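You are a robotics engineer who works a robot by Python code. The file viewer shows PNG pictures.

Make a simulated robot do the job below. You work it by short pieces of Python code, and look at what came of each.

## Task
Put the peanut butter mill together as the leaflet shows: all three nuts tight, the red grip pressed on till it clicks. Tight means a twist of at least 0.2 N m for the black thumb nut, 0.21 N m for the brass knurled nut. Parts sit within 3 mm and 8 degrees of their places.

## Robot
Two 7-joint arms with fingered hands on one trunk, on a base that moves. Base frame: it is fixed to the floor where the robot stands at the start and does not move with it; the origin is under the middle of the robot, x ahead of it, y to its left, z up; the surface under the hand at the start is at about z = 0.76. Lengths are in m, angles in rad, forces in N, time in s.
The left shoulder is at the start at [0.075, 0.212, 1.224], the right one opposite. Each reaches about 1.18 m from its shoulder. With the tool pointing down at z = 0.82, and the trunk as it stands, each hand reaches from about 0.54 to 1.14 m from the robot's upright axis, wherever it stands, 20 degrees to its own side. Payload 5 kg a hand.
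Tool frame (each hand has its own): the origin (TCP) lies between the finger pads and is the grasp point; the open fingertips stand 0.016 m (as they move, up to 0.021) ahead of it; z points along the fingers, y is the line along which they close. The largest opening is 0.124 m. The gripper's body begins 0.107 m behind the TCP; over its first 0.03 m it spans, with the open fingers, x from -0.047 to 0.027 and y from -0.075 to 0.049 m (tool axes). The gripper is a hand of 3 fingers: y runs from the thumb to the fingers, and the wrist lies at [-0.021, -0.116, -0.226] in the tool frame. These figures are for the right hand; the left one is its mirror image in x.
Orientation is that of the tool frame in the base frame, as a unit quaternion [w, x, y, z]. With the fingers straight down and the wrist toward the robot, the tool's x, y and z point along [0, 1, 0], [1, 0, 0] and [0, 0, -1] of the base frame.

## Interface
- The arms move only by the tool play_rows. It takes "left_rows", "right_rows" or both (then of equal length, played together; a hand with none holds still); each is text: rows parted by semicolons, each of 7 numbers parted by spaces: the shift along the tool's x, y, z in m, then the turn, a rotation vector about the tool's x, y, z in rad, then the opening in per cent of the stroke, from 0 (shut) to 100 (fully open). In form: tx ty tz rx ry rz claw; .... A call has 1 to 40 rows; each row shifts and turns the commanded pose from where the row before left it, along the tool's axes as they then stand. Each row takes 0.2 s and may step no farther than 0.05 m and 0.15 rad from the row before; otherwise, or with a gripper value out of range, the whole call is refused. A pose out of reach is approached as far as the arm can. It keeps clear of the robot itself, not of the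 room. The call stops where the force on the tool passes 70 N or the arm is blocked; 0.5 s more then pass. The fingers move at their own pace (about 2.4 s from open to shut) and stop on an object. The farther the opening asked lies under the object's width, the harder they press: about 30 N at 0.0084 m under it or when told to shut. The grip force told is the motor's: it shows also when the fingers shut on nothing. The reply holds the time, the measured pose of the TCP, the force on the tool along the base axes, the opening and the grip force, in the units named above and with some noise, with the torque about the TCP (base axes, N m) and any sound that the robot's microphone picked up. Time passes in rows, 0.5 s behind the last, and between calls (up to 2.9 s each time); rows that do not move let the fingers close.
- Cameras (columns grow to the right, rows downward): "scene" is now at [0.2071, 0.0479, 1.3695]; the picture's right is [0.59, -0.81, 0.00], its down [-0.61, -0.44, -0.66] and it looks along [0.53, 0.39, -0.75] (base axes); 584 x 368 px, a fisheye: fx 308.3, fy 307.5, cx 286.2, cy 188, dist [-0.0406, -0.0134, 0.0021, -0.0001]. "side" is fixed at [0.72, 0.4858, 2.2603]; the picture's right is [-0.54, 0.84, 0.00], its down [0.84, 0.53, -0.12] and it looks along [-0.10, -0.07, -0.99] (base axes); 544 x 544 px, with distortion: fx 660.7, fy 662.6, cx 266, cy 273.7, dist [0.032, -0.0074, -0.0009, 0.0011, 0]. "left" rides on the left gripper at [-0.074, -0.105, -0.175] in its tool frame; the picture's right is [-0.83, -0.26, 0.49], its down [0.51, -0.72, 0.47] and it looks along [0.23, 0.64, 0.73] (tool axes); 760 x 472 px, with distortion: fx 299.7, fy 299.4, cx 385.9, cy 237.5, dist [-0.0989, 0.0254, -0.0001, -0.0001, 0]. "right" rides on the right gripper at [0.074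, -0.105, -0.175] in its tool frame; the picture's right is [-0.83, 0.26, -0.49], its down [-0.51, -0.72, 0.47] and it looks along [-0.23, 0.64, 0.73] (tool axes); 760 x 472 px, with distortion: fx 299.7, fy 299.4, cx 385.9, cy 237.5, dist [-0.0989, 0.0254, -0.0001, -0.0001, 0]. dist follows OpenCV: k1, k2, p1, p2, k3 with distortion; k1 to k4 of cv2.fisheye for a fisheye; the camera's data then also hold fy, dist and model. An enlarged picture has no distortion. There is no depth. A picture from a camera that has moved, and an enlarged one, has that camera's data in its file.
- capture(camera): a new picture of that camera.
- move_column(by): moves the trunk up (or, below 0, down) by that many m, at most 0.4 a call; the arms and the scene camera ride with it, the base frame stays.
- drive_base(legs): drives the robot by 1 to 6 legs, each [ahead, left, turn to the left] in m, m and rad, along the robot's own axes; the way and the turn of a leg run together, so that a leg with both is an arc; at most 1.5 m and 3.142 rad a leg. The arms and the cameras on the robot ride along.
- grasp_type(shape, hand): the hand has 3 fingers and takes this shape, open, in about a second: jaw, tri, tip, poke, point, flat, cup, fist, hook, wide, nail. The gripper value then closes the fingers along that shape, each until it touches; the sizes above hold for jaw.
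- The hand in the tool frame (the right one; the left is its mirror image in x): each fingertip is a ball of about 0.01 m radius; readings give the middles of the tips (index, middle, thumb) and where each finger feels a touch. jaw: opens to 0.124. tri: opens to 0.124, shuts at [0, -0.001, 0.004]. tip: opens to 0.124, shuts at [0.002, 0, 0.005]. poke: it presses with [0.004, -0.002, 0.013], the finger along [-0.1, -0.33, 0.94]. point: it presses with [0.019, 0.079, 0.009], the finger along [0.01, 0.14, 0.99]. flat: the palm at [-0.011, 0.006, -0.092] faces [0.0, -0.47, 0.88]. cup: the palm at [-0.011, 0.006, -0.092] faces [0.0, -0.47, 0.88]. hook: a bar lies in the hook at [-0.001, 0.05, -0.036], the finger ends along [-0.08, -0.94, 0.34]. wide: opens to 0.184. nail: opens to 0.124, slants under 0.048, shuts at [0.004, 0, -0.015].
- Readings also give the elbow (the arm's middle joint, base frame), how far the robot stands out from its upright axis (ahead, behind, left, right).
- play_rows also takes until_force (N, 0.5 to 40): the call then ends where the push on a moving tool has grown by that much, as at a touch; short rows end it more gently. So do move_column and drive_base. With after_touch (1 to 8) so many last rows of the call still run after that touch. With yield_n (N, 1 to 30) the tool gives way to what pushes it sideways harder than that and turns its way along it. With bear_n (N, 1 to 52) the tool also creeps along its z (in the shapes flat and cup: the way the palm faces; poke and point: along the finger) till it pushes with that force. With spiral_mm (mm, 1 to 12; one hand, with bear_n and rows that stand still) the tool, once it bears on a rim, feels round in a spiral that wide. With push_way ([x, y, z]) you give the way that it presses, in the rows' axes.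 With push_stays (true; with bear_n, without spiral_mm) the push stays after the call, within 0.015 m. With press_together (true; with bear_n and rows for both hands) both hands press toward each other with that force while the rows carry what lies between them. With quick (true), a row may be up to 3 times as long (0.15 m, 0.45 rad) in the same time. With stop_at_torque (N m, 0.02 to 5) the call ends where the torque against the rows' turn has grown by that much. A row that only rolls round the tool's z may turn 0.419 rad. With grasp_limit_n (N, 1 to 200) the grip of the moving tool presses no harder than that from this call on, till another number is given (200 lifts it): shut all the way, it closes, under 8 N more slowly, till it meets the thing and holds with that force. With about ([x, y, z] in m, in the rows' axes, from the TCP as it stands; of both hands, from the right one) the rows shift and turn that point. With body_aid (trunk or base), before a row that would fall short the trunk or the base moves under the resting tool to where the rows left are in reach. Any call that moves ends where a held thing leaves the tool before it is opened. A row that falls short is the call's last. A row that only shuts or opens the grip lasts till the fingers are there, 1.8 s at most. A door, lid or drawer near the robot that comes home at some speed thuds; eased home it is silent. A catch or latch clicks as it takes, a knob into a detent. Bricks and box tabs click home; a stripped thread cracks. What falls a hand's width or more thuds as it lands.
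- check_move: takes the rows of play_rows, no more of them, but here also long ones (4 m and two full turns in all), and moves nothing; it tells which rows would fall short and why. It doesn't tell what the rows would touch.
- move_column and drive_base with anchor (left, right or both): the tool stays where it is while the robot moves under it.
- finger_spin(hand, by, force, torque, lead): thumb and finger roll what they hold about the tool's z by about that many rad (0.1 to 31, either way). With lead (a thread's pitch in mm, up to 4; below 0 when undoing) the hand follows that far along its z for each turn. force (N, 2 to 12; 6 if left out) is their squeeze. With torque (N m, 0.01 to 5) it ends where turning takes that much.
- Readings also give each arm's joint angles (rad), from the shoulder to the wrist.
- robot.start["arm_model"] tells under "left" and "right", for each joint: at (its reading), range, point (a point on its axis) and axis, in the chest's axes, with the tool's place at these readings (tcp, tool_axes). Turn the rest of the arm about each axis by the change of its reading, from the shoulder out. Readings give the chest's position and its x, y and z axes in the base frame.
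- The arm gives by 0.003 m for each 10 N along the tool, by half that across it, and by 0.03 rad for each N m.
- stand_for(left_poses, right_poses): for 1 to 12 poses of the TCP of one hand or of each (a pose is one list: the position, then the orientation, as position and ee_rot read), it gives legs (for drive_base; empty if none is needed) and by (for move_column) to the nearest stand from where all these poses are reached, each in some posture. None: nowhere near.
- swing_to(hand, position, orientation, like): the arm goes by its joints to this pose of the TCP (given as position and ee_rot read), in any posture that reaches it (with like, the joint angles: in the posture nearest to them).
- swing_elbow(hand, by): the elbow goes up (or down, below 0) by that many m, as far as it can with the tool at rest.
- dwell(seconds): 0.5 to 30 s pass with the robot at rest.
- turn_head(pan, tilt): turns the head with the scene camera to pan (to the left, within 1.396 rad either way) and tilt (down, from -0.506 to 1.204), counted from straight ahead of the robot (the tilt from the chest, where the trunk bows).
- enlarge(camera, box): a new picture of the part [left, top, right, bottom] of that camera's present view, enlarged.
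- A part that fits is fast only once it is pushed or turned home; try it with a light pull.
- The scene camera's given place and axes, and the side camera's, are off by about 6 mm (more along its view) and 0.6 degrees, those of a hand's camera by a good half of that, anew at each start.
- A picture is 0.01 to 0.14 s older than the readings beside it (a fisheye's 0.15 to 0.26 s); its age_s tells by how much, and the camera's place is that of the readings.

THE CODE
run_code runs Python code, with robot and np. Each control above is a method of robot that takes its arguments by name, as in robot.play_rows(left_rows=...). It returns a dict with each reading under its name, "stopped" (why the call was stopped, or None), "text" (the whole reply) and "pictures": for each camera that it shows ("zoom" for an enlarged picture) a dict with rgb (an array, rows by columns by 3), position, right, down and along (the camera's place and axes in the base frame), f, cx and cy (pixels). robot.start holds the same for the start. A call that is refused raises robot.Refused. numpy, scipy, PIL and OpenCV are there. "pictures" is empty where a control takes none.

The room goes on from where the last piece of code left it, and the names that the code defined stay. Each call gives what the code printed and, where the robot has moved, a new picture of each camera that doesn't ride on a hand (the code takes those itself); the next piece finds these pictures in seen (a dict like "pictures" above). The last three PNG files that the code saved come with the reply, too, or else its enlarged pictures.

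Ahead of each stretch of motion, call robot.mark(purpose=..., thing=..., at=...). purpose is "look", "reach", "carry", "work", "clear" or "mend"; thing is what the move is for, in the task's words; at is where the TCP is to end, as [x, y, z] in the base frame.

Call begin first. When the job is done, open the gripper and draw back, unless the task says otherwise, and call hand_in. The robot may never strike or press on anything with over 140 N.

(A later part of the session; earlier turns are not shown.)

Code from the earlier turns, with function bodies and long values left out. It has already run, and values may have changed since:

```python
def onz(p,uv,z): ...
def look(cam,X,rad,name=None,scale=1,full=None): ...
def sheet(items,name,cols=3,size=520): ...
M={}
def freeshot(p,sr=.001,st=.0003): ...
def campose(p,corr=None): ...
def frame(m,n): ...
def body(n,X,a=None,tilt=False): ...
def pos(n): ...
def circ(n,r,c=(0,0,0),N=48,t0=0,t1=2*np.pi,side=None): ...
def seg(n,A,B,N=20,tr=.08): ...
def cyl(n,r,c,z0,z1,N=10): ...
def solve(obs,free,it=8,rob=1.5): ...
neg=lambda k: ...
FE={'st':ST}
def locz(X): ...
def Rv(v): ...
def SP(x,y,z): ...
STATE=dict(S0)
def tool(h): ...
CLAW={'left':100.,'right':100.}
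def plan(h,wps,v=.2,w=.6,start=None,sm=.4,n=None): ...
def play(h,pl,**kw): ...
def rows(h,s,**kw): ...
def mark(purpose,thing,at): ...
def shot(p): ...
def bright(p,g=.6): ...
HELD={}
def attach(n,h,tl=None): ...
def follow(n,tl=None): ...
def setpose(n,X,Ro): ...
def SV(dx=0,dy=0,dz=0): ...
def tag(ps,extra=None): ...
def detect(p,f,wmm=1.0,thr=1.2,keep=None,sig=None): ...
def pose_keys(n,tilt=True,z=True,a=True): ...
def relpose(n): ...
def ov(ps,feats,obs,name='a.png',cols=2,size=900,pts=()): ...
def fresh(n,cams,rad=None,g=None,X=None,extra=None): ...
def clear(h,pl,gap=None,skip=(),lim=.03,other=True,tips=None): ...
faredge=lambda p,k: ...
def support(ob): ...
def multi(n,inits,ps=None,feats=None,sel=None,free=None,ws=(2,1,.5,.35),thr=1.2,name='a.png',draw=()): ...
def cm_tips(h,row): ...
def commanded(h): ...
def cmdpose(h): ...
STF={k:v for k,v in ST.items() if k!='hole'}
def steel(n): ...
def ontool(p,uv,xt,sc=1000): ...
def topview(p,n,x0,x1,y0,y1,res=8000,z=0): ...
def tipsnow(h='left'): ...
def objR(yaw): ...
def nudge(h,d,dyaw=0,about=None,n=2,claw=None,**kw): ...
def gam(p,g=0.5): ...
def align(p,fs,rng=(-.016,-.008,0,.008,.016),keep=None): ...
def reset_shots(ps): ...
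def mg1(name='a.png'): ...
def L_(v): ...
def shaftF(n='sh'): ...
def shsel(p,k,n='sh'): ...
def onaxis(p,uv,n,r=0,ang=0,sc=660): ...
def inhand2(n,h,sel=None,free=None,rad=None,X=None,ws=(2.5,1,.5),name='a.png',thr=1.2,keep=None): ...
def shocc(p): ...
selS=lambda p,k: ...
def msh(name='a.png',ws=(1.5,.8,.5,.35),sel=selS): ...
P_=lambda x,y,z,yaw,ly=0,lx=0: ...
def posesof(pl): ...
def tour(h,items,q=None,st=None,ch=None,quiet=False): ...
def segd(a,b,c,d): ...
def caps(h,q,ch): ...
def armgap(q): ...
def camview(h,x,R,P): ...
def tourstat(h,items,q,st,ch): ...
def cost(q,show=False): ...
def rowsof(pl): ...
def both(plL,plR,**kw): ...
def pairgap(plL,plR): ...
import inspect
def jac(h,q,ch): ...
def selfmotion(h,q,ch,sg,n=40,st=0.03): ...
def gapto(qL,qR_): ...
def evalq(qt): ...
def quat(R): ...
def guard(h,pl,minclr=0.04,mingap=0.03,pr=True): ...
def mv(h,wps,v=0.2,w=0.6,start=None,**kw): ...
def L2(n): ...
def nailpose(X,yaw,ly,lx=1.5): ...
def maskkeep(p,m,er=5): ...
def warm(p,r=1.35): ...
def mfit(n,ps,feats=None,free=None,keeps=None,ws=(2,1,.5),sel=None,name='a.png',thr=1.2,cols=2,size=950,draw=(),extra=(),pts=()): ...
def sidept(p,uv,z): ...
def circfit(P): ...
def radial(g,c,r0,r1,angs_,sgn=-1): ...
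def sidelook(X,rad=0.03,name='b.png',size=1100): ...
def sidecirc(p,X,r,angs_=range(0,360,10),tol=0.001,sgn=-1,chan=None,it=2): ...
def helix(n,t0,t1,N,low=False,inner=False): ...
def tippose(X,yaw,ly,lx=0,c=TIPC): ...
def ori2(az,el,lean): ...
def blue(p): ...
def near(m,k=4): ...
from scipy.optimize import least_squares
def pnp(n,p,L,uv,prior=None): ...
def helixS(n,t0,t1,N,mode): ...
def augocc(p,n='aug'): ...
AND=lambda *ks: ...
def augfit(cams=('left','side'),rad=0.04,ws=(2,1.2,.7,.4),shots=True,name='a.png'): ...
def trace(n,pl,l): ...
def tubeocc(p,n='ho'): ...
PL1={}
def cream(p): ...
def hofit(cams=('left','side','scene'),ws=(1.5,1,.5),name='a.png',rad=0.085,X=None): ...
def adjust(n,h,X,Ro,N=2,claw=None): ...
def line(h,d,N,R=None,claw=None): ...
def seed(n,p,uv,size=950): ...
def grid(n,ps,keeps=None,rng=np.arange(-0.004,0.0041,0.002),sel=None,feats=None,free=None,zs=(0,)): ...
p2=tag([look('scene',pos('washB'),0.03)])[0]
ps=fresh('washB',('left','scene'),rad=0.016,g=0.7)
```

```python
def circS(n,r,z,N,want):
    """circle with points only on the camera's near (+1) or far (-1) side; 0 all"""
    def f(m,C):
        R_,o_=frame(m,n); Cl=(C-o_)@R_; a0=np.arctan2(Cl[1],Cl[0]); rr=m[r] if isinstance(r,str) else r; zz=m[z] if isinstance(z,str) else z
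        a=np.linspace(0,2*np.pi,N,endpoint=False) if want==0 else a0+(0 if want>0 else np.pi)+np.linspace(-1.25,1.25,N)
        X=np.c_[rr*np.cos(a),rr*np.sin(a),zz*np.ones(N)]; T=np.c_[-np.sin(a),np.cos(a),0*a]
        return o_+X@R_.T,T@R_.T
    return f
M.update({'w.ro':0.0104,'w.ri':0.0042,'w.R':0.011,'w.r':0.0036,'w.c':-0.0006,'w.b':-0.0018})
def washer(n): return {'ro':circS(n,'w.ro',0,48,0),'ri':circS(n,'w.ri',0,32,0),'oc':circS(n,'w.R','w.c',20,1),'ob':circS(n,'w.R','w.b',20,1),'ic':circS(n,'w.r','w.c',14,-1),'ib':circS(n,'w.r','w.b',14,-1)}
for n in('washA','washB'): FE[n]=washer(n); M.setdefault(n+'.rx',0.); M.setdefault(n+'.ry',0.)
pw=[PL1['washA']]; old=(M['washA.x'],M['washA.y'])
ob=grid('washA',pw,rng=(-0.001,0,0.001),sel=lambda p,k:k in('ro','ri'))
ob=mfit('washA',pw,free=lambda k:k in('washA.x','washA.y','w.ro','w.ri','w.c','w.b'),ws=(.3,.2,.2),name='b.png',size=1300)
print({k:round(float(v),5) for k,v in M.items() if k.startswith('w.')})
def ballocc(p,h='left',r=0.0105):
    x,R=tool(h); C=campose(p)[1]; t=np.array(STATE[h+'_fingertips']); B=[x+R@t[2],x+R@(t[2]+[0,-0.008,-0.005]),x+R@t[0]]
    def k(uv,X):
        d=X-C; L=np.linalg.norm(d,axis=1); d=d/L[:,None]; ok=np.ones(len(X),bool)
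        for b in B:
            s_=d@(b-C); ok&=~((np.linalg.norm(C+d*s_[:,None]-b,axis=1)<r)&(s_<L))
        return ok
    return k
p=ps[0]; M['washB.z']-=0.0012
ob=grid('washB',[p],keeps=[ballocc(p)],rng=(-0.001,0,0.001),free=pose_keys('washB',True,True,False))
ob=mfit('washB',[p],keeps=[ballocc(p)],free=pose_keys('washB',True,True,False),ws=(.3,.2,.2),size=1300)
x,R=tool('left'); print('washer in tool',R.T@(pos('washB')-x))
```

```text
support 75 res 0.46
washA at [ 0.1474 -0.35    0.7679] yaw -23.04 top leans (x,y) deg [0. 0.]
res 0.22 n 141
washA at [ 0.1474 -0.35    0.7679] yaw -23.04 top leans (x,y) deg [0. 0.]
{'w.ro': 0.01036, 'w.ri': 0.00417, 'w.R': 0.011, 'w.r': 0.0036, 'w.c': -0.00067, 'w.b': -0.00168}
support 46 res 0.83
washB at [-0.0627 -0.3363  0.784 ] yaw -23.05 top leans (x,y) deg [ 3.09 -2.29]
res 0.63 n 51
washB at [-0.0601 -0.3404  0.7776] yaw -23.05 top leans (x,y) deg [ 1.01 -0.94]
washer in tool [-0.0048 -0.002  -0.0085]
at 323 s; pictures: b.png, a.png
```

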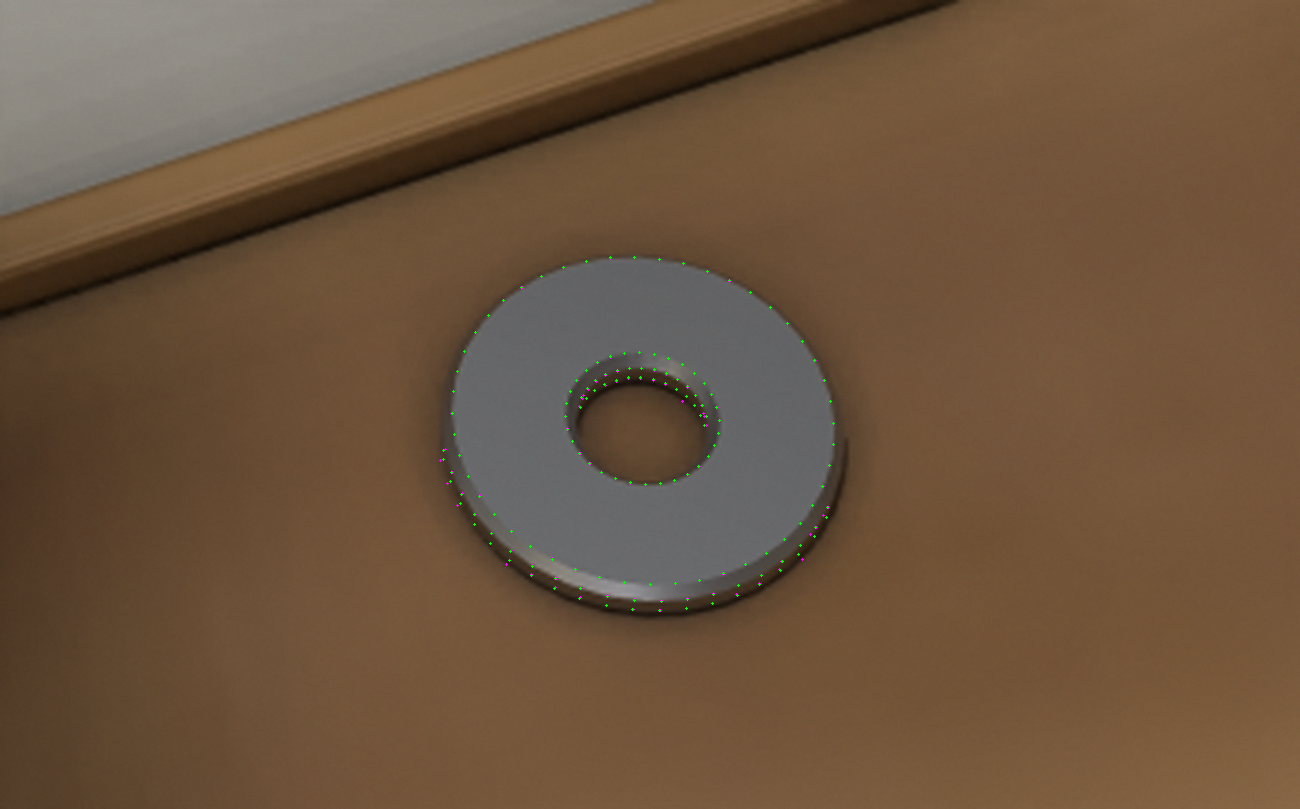

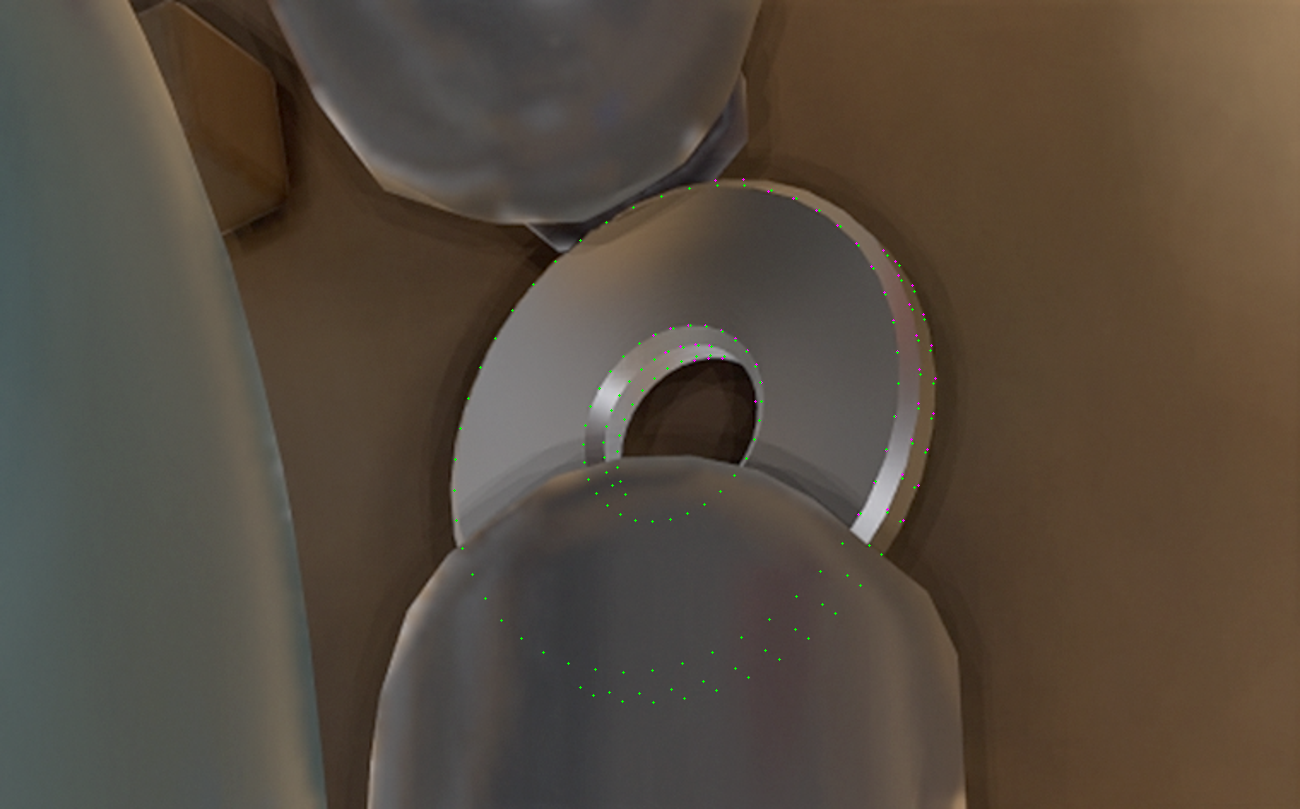

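```python
def setinhand(n,h,t,Ro=None):
    x,R=tool(h); setpose(n,x+R@np.array(t,float),frame(M,n)[0] if Ro is None else Ro); attach(n,h)
setinhand('washB','left',(-0.0041,-0.001,-0.0068),objR(0))
Ra=ori2(-10,1.5,0); Xa=SP(0,-0.066,0.9146)-Ra@HELD['washB'][2]
x,R=tool('left')
wps=[(x+[0,0,0.06],R),(SP(-0.035,-0.22,0.91),ori2(-40,1.5,0)),(Xa+SV(-0.005,-0.045,0.025),Ra),(Xa+[0,0,0.014],Ra),(Xa,Ra,{'v':0.025})]
pl=plan('left',wps,v=0.12,w=0.6,start=cmdpose('left')); guard('left',pl); clear('left',pl)
def boxgap(pl,h='left'):
    """least gap (mm) between the shaft/tube and the published bounding boxes of the hand"""
    P=[(SP(0,0,z),0.007 if z<1.004 else 0.005 if z<1.011 else 0.003) for z in np.arange(0.95,1.0217,0.004)]
    out=[]
    for lo,hi in (((-0.027,-0.075,-0.137),(0.047,0.049,-0.107)),((-0.031,-0.083,-0.159),(0.037,0.08,0.0))):
        g=9
        for Xi,Qi,c in pl[1]:
            for X_,r_ in P:
                l=Qi.T@(X_-Xi); g=min(g,np.linalg.norm(np.maximum(0,np.maximum(np.array(lo)-l,l-np.array(hi))))-r_)
        out.append(round(g*1000,1))
    return out
print(boxgap(pl))
```

```text
guard: rows 21 clr [0.179 0.237 0.104] armgap 0.263 margin 0.48(j6) err 0.0000 q [ 1.17  0.77 -0.54  1.85  0.61 -1.47  0.66]
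clear: studR 4.9 mm (row 21), shaft 19.5 mm (row 21), table 13.0 mm (row 1), stack 19.0 mm (row 21), aug 24.7 mm (row 21), tube 17.0 mm (row 21), crank 14.2 mm (row 1), pin 19.1 mm (row 1)
[np.float64(9.6), np.float64(16.9)]
at 323 s; pictures: scene, side
```

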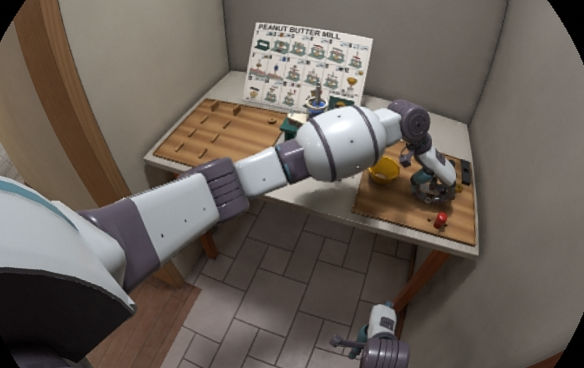

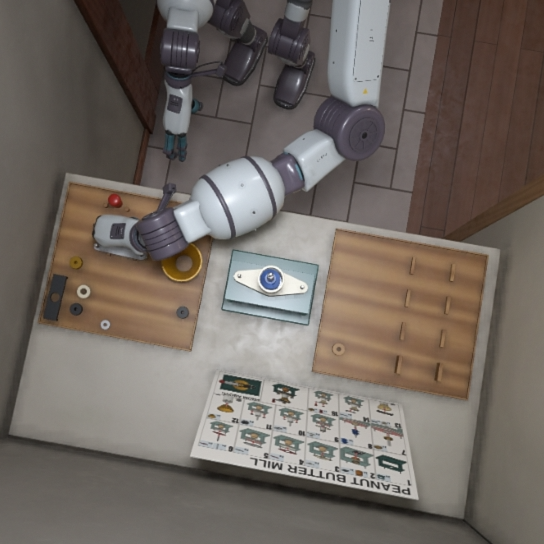

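```python
p=tag([look('side',SP(0,0,0.9),0.09)])[0]; p['shot']='side@ref'; freeshot(p,.0001,.0001); reset_shots([p])
ob=mfit('ho',[p],keeps=[tubeocc(p)],free=lambda k:k in('ho.x','ho.y','ho.a'),ws=(1,.5,.3),sel=lambda p,k:k[0] in 'e',name=None)
print(sidecirc(p,SP(0,0.0006,0.9481),0.0269,range(0,360,10),0.001))
STUD={}
for nm,y in(('L',0.066),('R',-0.066)):
    p_=tag([look('side',SP(0,y,0.9072),0.02)])[0]; c=sidecirc(p_,SP(0,y,0.9072),0.002,range(0,360,12),0.0008); print(nm,c); STUD[nm]=c[0]
ov([p],list(FE['ho'].values())+list(STF.values()),ob,'b.png',1,1100)
r=play('left',pl)
follow('washB'); relpose('washB')
ps=fresh('washB',('left','scene'),rad=0.07,g=0.8)
ov(ps,list(FE['washB'].values())+list(FE['ho'].values())+list(STF.values()),[],'a.png',2,950)
```

```text
res 0.87 n 49
ho at [0.0002 0.0011 0.8905] yaw -0.02 top leans (x,y) deg [0. 0.]
(array([0.0003, 0.0011, 0.9481]), np.float64(0.02656554975408802), 0.0001187122687131529)
L (array([0.0002, 0.066 , 0.9072]), np.float64(0.0022467169805010607), 0.0002461432623690531)
R (array([-0.0001, -0.0662,  0.9072]), np.float64(0.0018930926974923604), 0.00026923611436694756)
left t 327.9 at [ 0.001  -0.0615  0.9059] ang [-10.27   0.02   1.5 ] F [-0.4  0.3 -0.1] T [-0.02 -0.    0.03] gap 0.0123 grip 2.5
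   tips [[-0.0048, 0.0162, -0.0134], [0.0135, -0.0041, -0.0647], [-0.0026, -0.0188, -0.0158]] q [1.166, 0.77, -0.525, 1.852, 0.607, -1.464, 0.649] elb [-0.39  0.28  0.96] clr [0.18  0.44  0.192]
   ! left_touch: [[-0.002, 0.0088, -0.0049], -, [-0.0027, -0.0126, -0.0055]]
   ! left joints allow a turn about the tool's z of: [3.665, -0.873]
   ! stops so far: 1
washB at [-0.0009 -0.0653  0.9127] yaw 74.78 top leans (x,y) deg [0.01 0.08]
at 328 s; pictures: scene, side, b.png, a.png
```

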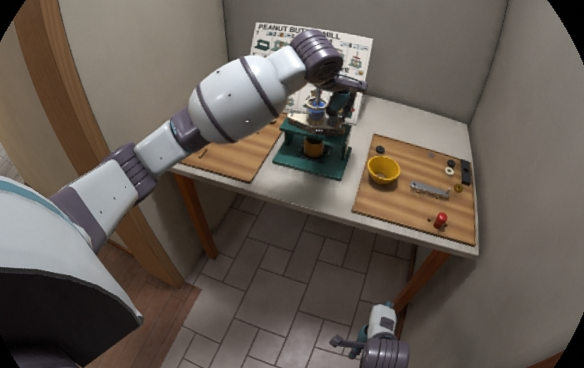

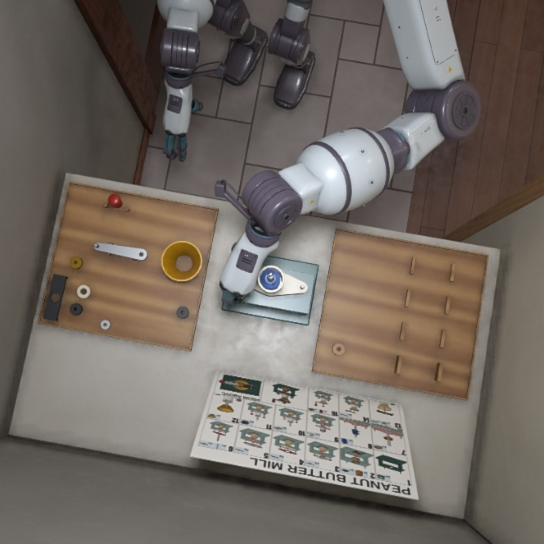

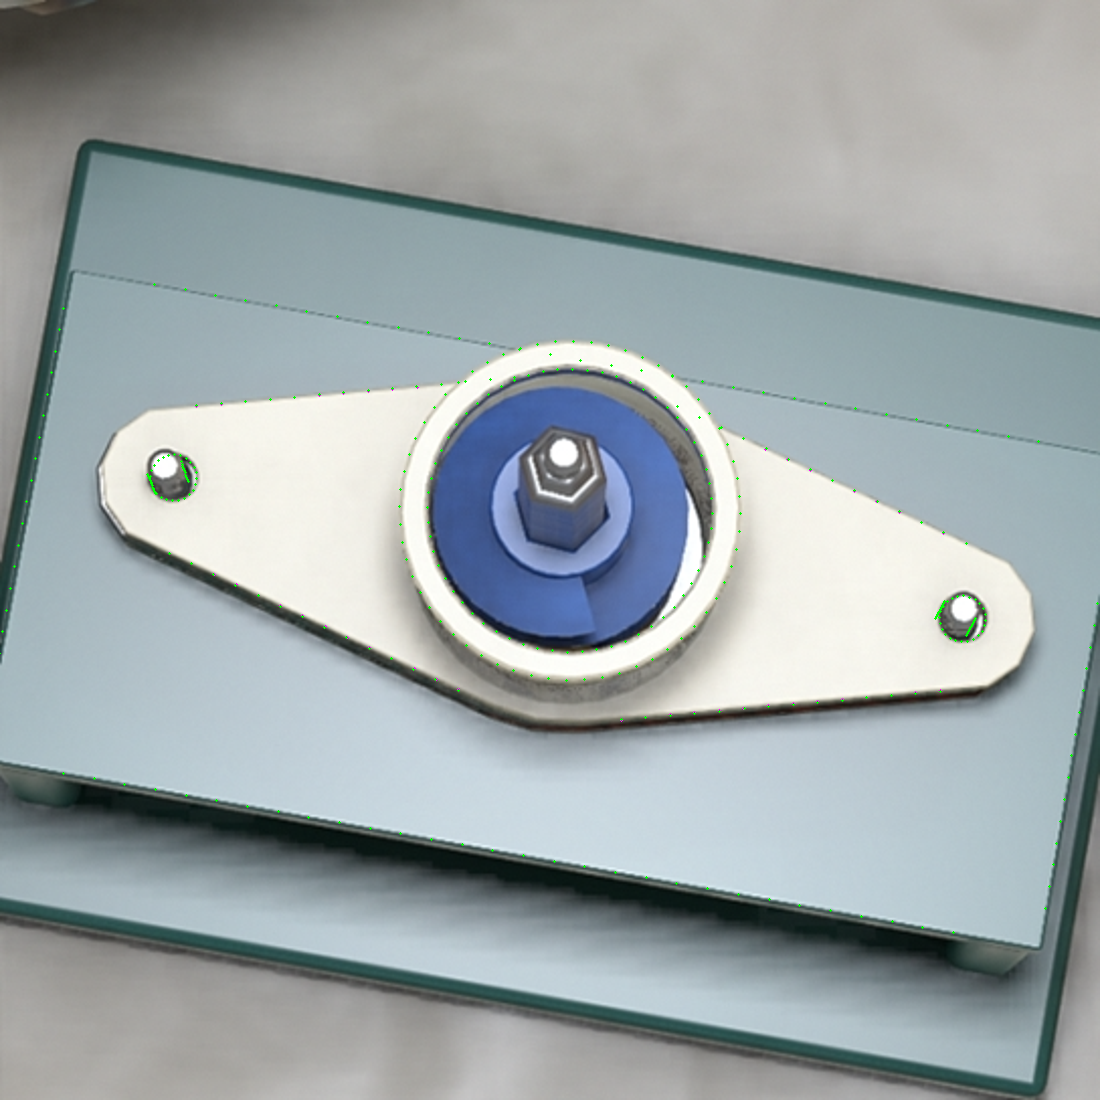

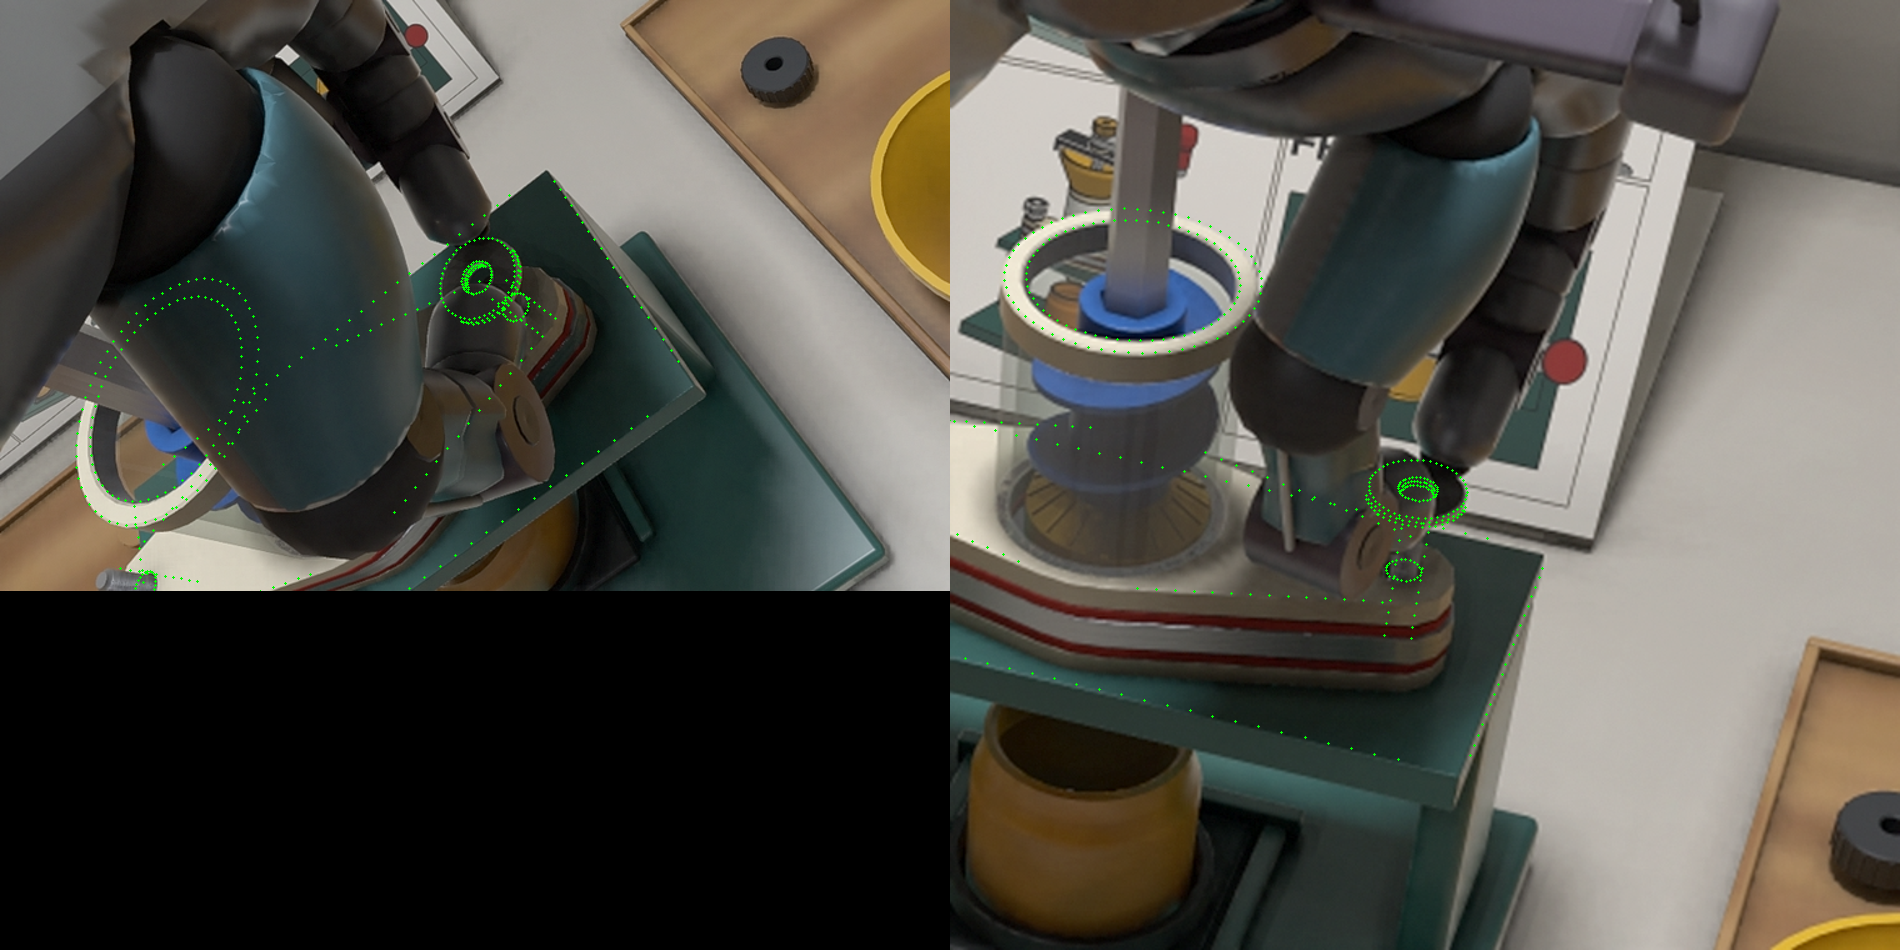

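```python
REFR={'far':seg('st',('st.x1',-0.088,0),('st.x1',-0.078,0),8,0.0),'R':seg('st',(0.047,neg('st.hy'),0),(-0.031,neg('st.hy'),0),24,0.0),'near':seg('st',('st.x0',-0.087,0),('st.x0',-0.02,0),20,0.0),
 'ring':circ('ho','ho.ro',(0,0,'ho.H'),16,np.radians(120),np.radians(200)),'ringi':circ('ho','ho.ri',(0,0,'ho.H'),16,np.radians(100),np.radians(200))}
def alignshot(p,refs,sr=0.003,st=0.001,rng=(-.01,0,.01),ws=(2,1,.5,.3),keep=None):
    keys=set(freeshot(p,sr,st)); s=shot(p); best=None
    for a in rng:
        for b in rng:
            for i in range(6): M[f'{s}_{i}']=0.
            if p['cam']=='left': M[f'{s}_3']=a*0.2; M[f'{s}_4']=b*0.2
            else: M[f'{s}_0']=a*.3; M[f'{s}_1']=b*.3
            for w in ws:
                ob=[detect(p,f,w,1.2,keep) for f in refs]; e=solve(ob,lambda k:k in keys,it=3)
            sc=support(ob)
            if best is None or sc>best[0]: best=(sc,[M[f'{s}_{i}'] for i in range(6)],e,ob)
    for i in range(6): M[f'{s}_{i}']=best[1][i]
    print('align',p['cam'],'support %.0f of %d'%(best[0],sum(len(o['idx']) for o in best[3])),np.round(np.array(best[1])*1000,1),'res %.2f'%best[2]); return best[3]
def shots(n,cams,rads,g=0.7,X=None):
    out=[]
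    for c in cams:
        for rad in rads:
            p=look(c,pos(n) if X is None else X,rad); p=tag([p])[0]; p['shot']='%s@t%.1f'%(c,STATE['t']); p['rgb']=np.array(bright(p,g)); out.append(p)
    return out
pl_=shots('washB',('left',),(0.075,0.018),0.6); psn=shots('washB',('scene',),(0.05,),0.6)
o1=alignshot(pl_[0],list(REFR.values()),0.002,0.002)
o2=alignshot(psn[0],[REFR['R'],REFR['near'],FE['ho']['ro'],FE['ho']['ri']],0.002,0.0005)
print(pl_[0]['position'],pl_[1]['position'])
ov(pl_+psn,list(FE['washB'].values())+list(REFR.values())+[STF['sR']],o1+o2,'a.png',2,950)
```

```text
align left support 47 of 52 [ 0.4  0.1  0.7 -0.4 -0.4 -0.4] res 0.28
align scene support 80 of 124 [-0.7 -0.1 -0.2 -0.2  0.1 -0.4] res 0.89
[0.5312 0.2609 1.0781] [0.5312 0.2609 1.0781]
at 328 s; pictures: a.png
```

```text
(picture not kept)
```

```python
p=pl_[1]
ob=mfit('washB',[p],keeps=[ballocc(p)],free=pose_keys('washB',True,False,False),ws=(.5,.3,.2),name=None)
d=STUD['R']-L2('washB'); print(d*1000)
assert np.hypot(*d[:2])<0.003
rw=line('left',(d[0],d[1],-0.001),2)+line('left',(0,0,-0.007),5)+line('left',(0,0,-0.009),4)+line('left',(0,0,-0.005),4)
z0=locz(tool('left')[0])[2]
r=rows('left',';'.join(rw),until_force=1.5)
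print('went',locz(tool('left')[0])[2]-z0)
follow('washB'); relpose('washB')
pl_=shots('washB',('left',),(0.022,),0.6); psn=shots('washB',('scene',),(0.03,),0.6)
ov(pl_+psn,list(FE['washB'].values()),[],'a.png',2,950)
```

```text
res 0.52 n 49
washB at [-0.0007 -0.0653  0.9127] yaw 74.78 top leans (x,y) deg [0.33 0.63]
[ 0.5644 -0.9285 -5.4608]
left t 330.1 at [ 0.001  -0.0623  0.8997] ang [-10.21   0.08   1.43] F [0.1 0.1 0.7] T [-0.01 -0.01 -0.01] gap 0.0121 grip 3.2
   tips [[-0.0048, 0.0162, -0.0134], [0.0135, -0.0041, -0.0647], [-0.0026, -0.0188, -0.0158]] q [1.161, 0.766, -0.529, 1.847, 0.6, -1.457, 0.649] elb [-0.4   0.28  0.96] clr [0.182 0.438 0.188]
   ! left_touch: [[-0.0011, 0.0091, -0.0046], -, [-0.0022, -0.0126, -0.006]]
   ! left joints allow a turn about the tool's z of: [3.665, -0.873]
   ! stops so far: 1
   ! stopped in row 8 (left hand): the force on the tool changed by as much as was asked; the commanded pose now lies on the row's line, as far along as the tool got
went -0.006217899375781766
washB at [-0.0009 -0.0661  0.9064] yaw 74.83 top leans (x,y) deg [0.1  0.12]
at 330 s; pictures: scene, side, a.png
```

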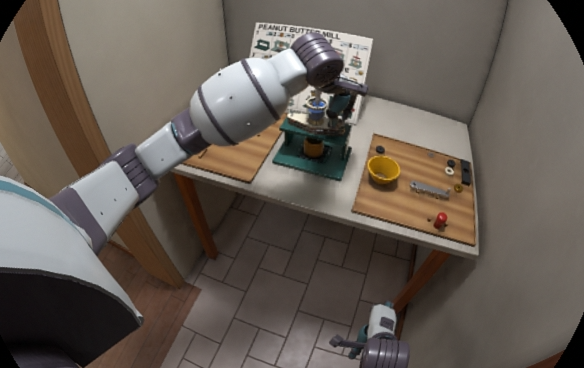

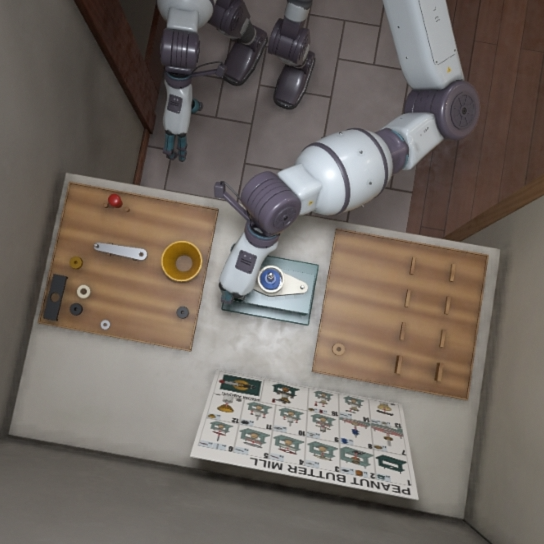

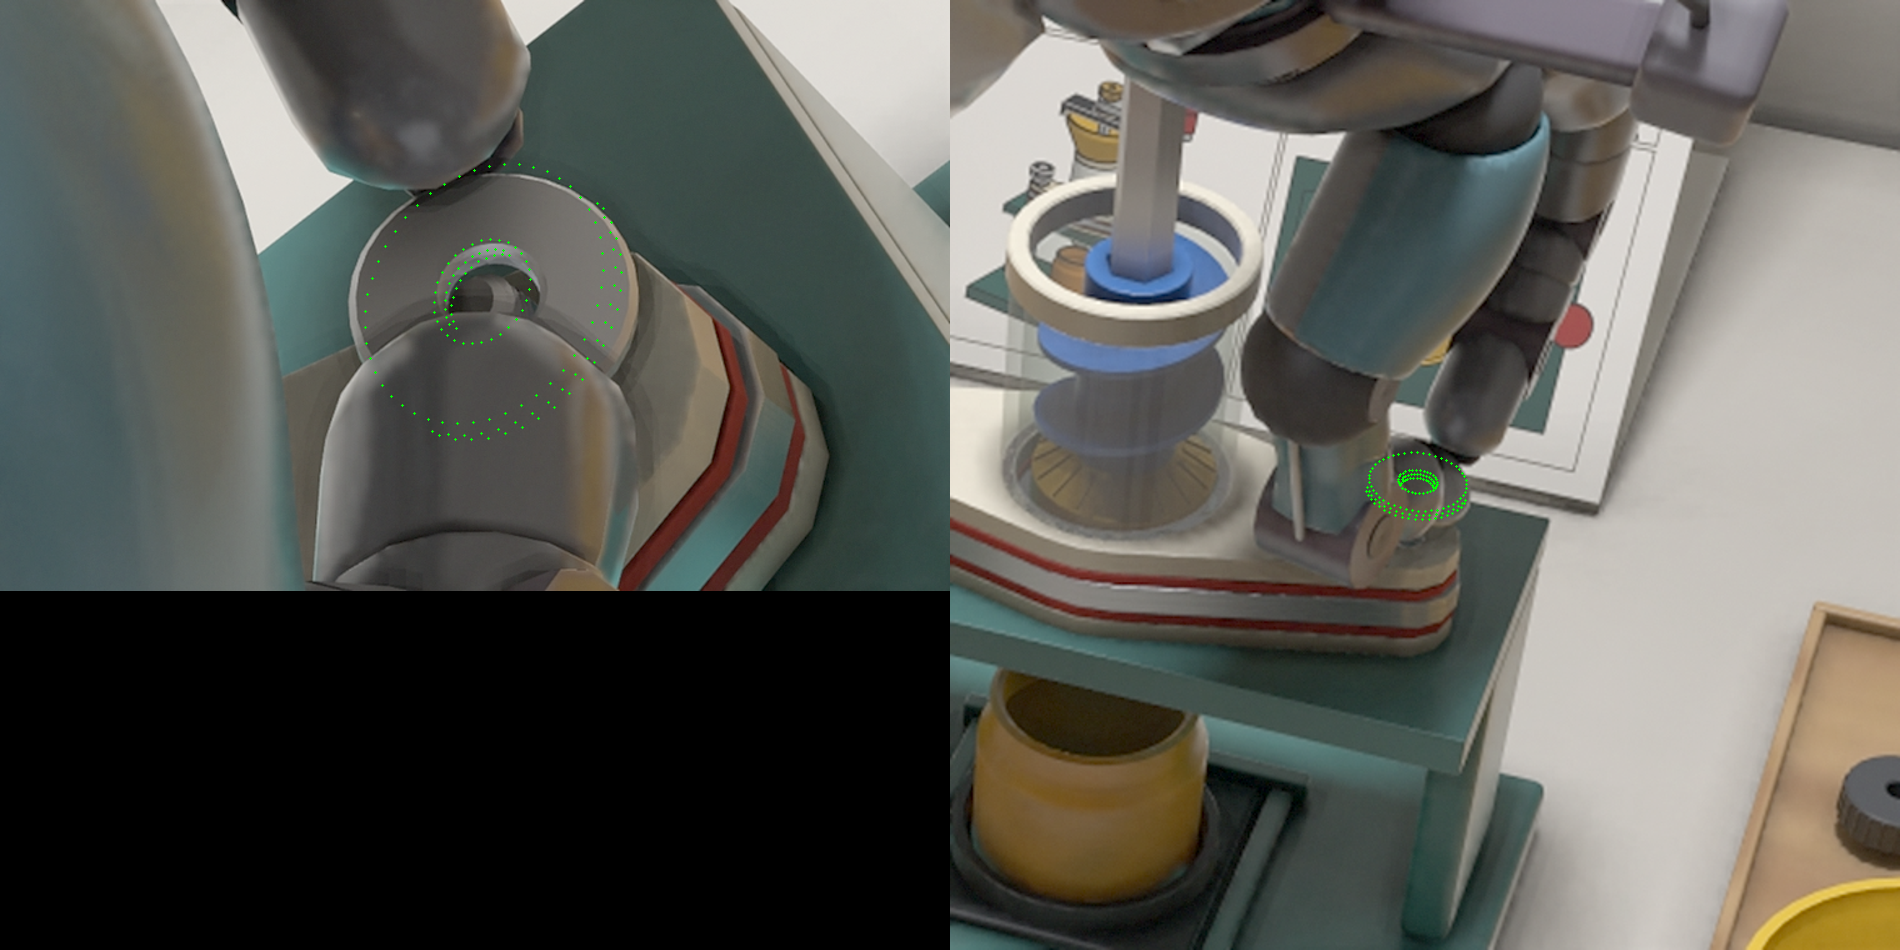

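```python
pl_=shots('washB',('left',),(0.075,0.014),0.6)
o1=alignshot(pl_[0],list(REFR.values()),0.002,0.002)
p=pl_[1]; R0_,o0=frame(M,'washB'); x,R=tool('left'); best=None
for t in (-35,-25,-15,15,25,35):
    setpose('washB',o0,Rv(R[:,1]*np.radians(t))@R0_)
    for w in (1,.5,.3):
        ob=[detect(p,f,w,1.2,ballocc(p)) for k,f in FE['washB'].items() if k in('ro','ri')]; e=solve(ob,pose_keys('washB',True,False,False),it=3)
    s_=support(ob); print(t,round(s_),round(e,2),end=' | ')
    if best is None or s_>best[0]: best=(s_,frame(M,'washB'),ob)
setpose('washB',best[1][1],best[1][0]); relpose('washB')
body('sR',SP(*STUD['R']),M['st.a']); body('sL',SP(*STUD['L']),M['st.a'])
SF={n:{'top':circ(n,0.002,(0,0,0),20),'ch':circ(n,0.003,(0,0,-0.001),24),'cy':cyl(n,0.003,(0,0),-0.015,-0.002,8)} for n in('sR','sL')}
ov([p],list(FE['washB'].values())+list(SF['sR'].values()),best[2],'a.png',1,1500)
sheet([p],'b.png',1,1500)
```

```text
align left support 46 of 52 [ 0.9  0.2  1.3 -0.3 -1.6 -0.4] res 0.29
-35 5 1.26 | -25 9 0.49 | -15 9 0.64 | 15 12 0.65 | 25 11 0.87 | 35 9 1.1 | washB at [-0.0012 -0.0663  0.9064] yaw 75.21 top leans (x,y) deg [ -9.08 -12.5 ]
at 330 s; pictures: a.png, b.png
```

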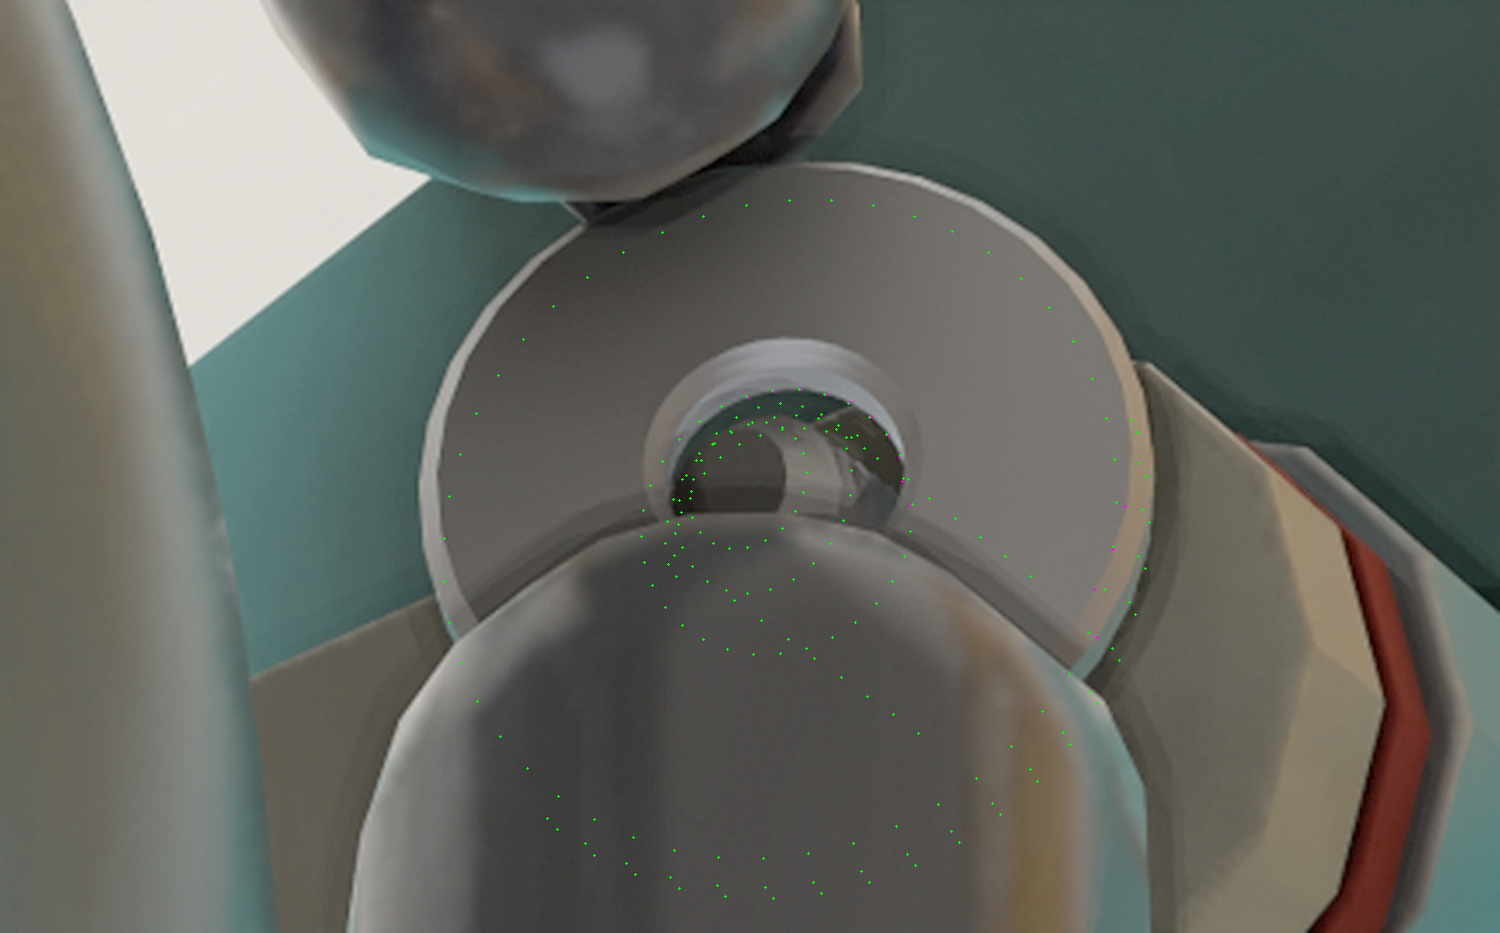

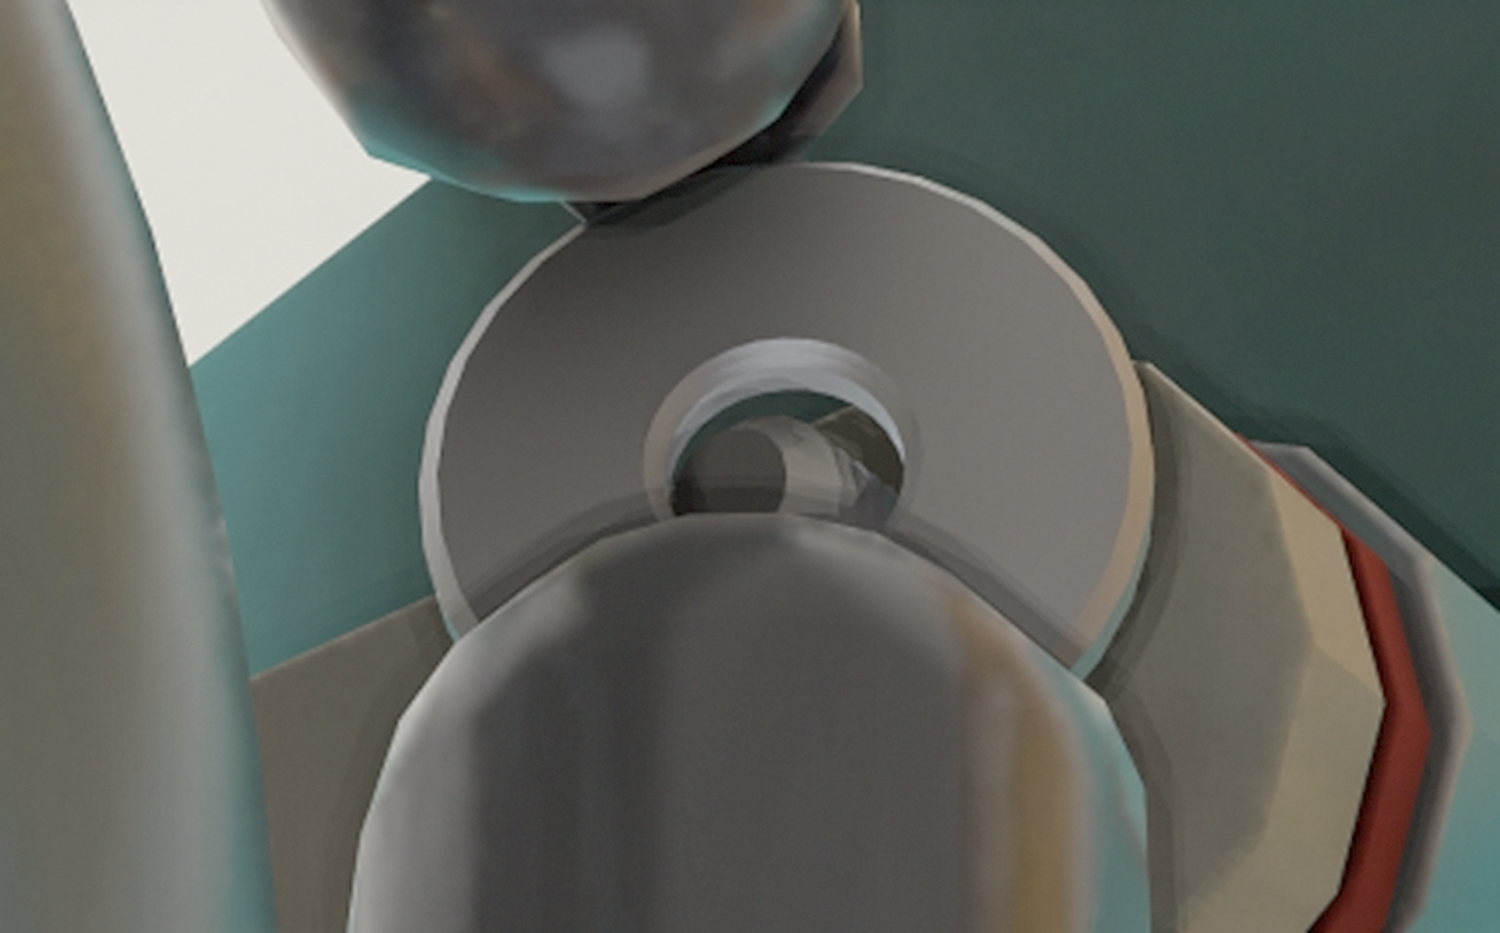

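```python
def ringfit(n,p,sets,size,zprior=0.001,tilt0=None):
    """sets: list of (r,z,[uv..]) in a picture shown `size` wide"""
    s=p['rgb'].shape[1]/size; R0,o0=frame(M,n); C=campose(p)[1]
    D=[(r,z,np.array([onz(p,np.array(u,float)*s,0.5)-C for u in uv])) for r,z,uv in sets]
    if tilt0 is not None: R0=tilt0
    def res(v):
        Rr=Rv(np.array([v[3],v[4],0]))@R0; o=o0+v[:3]; out=[]
        for r,z,d in D:
            Cl=(C-o)@Rr; dl=d@Rr; t=(z-Cl[2])/dl[:,2]; q=Cl+dl*t[:,None]; out+=list((np.hypot(q[:,0],q[:,1])-r)/1e-4)
        return np.r_[out,v[2]/zprior]
    s_=least_squares(res,np.zeros(5),x_scale=[1e-3]*3+[1e-2]*2); v=s_.x; setpose(n,o0+v[:3],Rv(np.array([v[3],v[4],0]))@R0); print('rms mm',np.sqrt(np.mean(s_.fun**2))*.1); relpose(n)
ringfit('washB',p,[(0.01036,0,[(440,490),(455,400),(500,312),(560,250),(850,168),(950,203),(1030,252),(1100,345),(1128,440),(1122,550),(1080,650),(478,618),(447,560)]),(0.00417,0,[(645,470),(670,390),(730,348),(790,338),(860,360),(905,405),(922,470),(905,510)])],1500,0.0003)
s=p['rgb'].shape[1]/1500
P=np.array([locz(onz(p,np.array(u,float)*s,0.9072)) for u in [(785,480),(772,442),(735,425),(690,450),(675,490),(780,508)]]); print(circfit(P[:,:2]))
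ov([p],list(FE['washB'].values())+list(SF['sR'].values()),[],'a.png',1,1500)
```

```text
rms mm 0.1251854621066936
washB at [ 0.0002 -0.0673  0.9065] yaw 74.14 top leans (x,y) deg [ -9.08 -24.68]
(array([ 0.0003, -0.0657]), np.float64(0.0019708017892051993))
at 330 s; pictures: a.png
```

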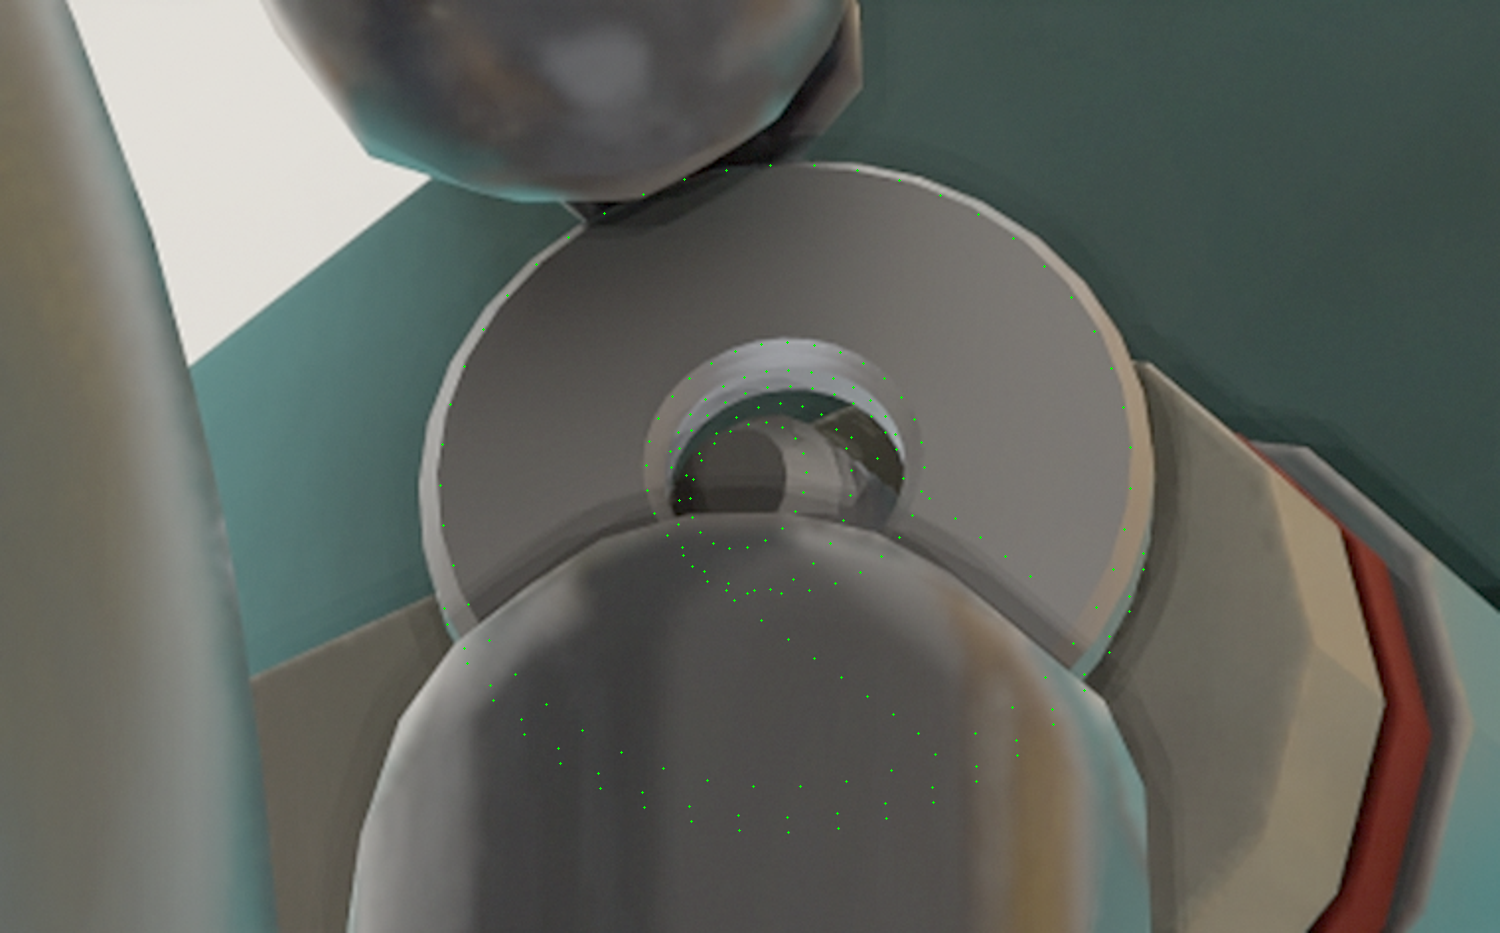

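```python
mark('mend','washer',SP(0.001,-0.061,0.886))
r=rows('left',';'.join(line('left',(0.0005,0.0016,0),3)))
pl_=shots('washB',('left',),(0.075,0.014),0.6)
o1=alignshot(pl_[0],list(REFR.values()),0.002,0.002)
print('cam',locz(campose(pl_[0])[1]), 'before', locz(campose(p)[1]))
p=pl_[1]
ov([p],list(FE['washB'].values())+list(SF['sR'].values()),[],'a.png',1,1500)
```

```text
left t 330.9 at [ 0.0028 -0.0612  0.9013] ang [-10.34   0.06   1.51] F [-1.4 -0.7  0.1] T [-0.   -0.01 -0.01] gap 0.012 grip 2.9
   tips [[-0.0042, 0.0147, -0.0145], [0.0135, -0.0041, -0.0647], [-0.0026, -0.0196, -0.0157]] q [1.161, 0.766, -0.527, 1.843, 0.602, -1.454, 0.648] elb [-0.39  0.28  0.96] clr [0.182 0.439 0.188]
   ! left_touch: [[-0.0019, 0.0083, -0.005], -, [-0.0032, -0.0127, -0.0056]]
   ! left joints allow a turn about the tool's z of: [3.665, -0.873]
   ! stops so far: 1
align left support 47 of 52 [ 0.2  0.2  0.7  0.6 -0.1  0.1] res 0.13
cam [-0.1196 -0.1102  1.0733] before [-0.1201 -0.1117  1.0735]
at 331 s; pictures: scene, side, a.png
```

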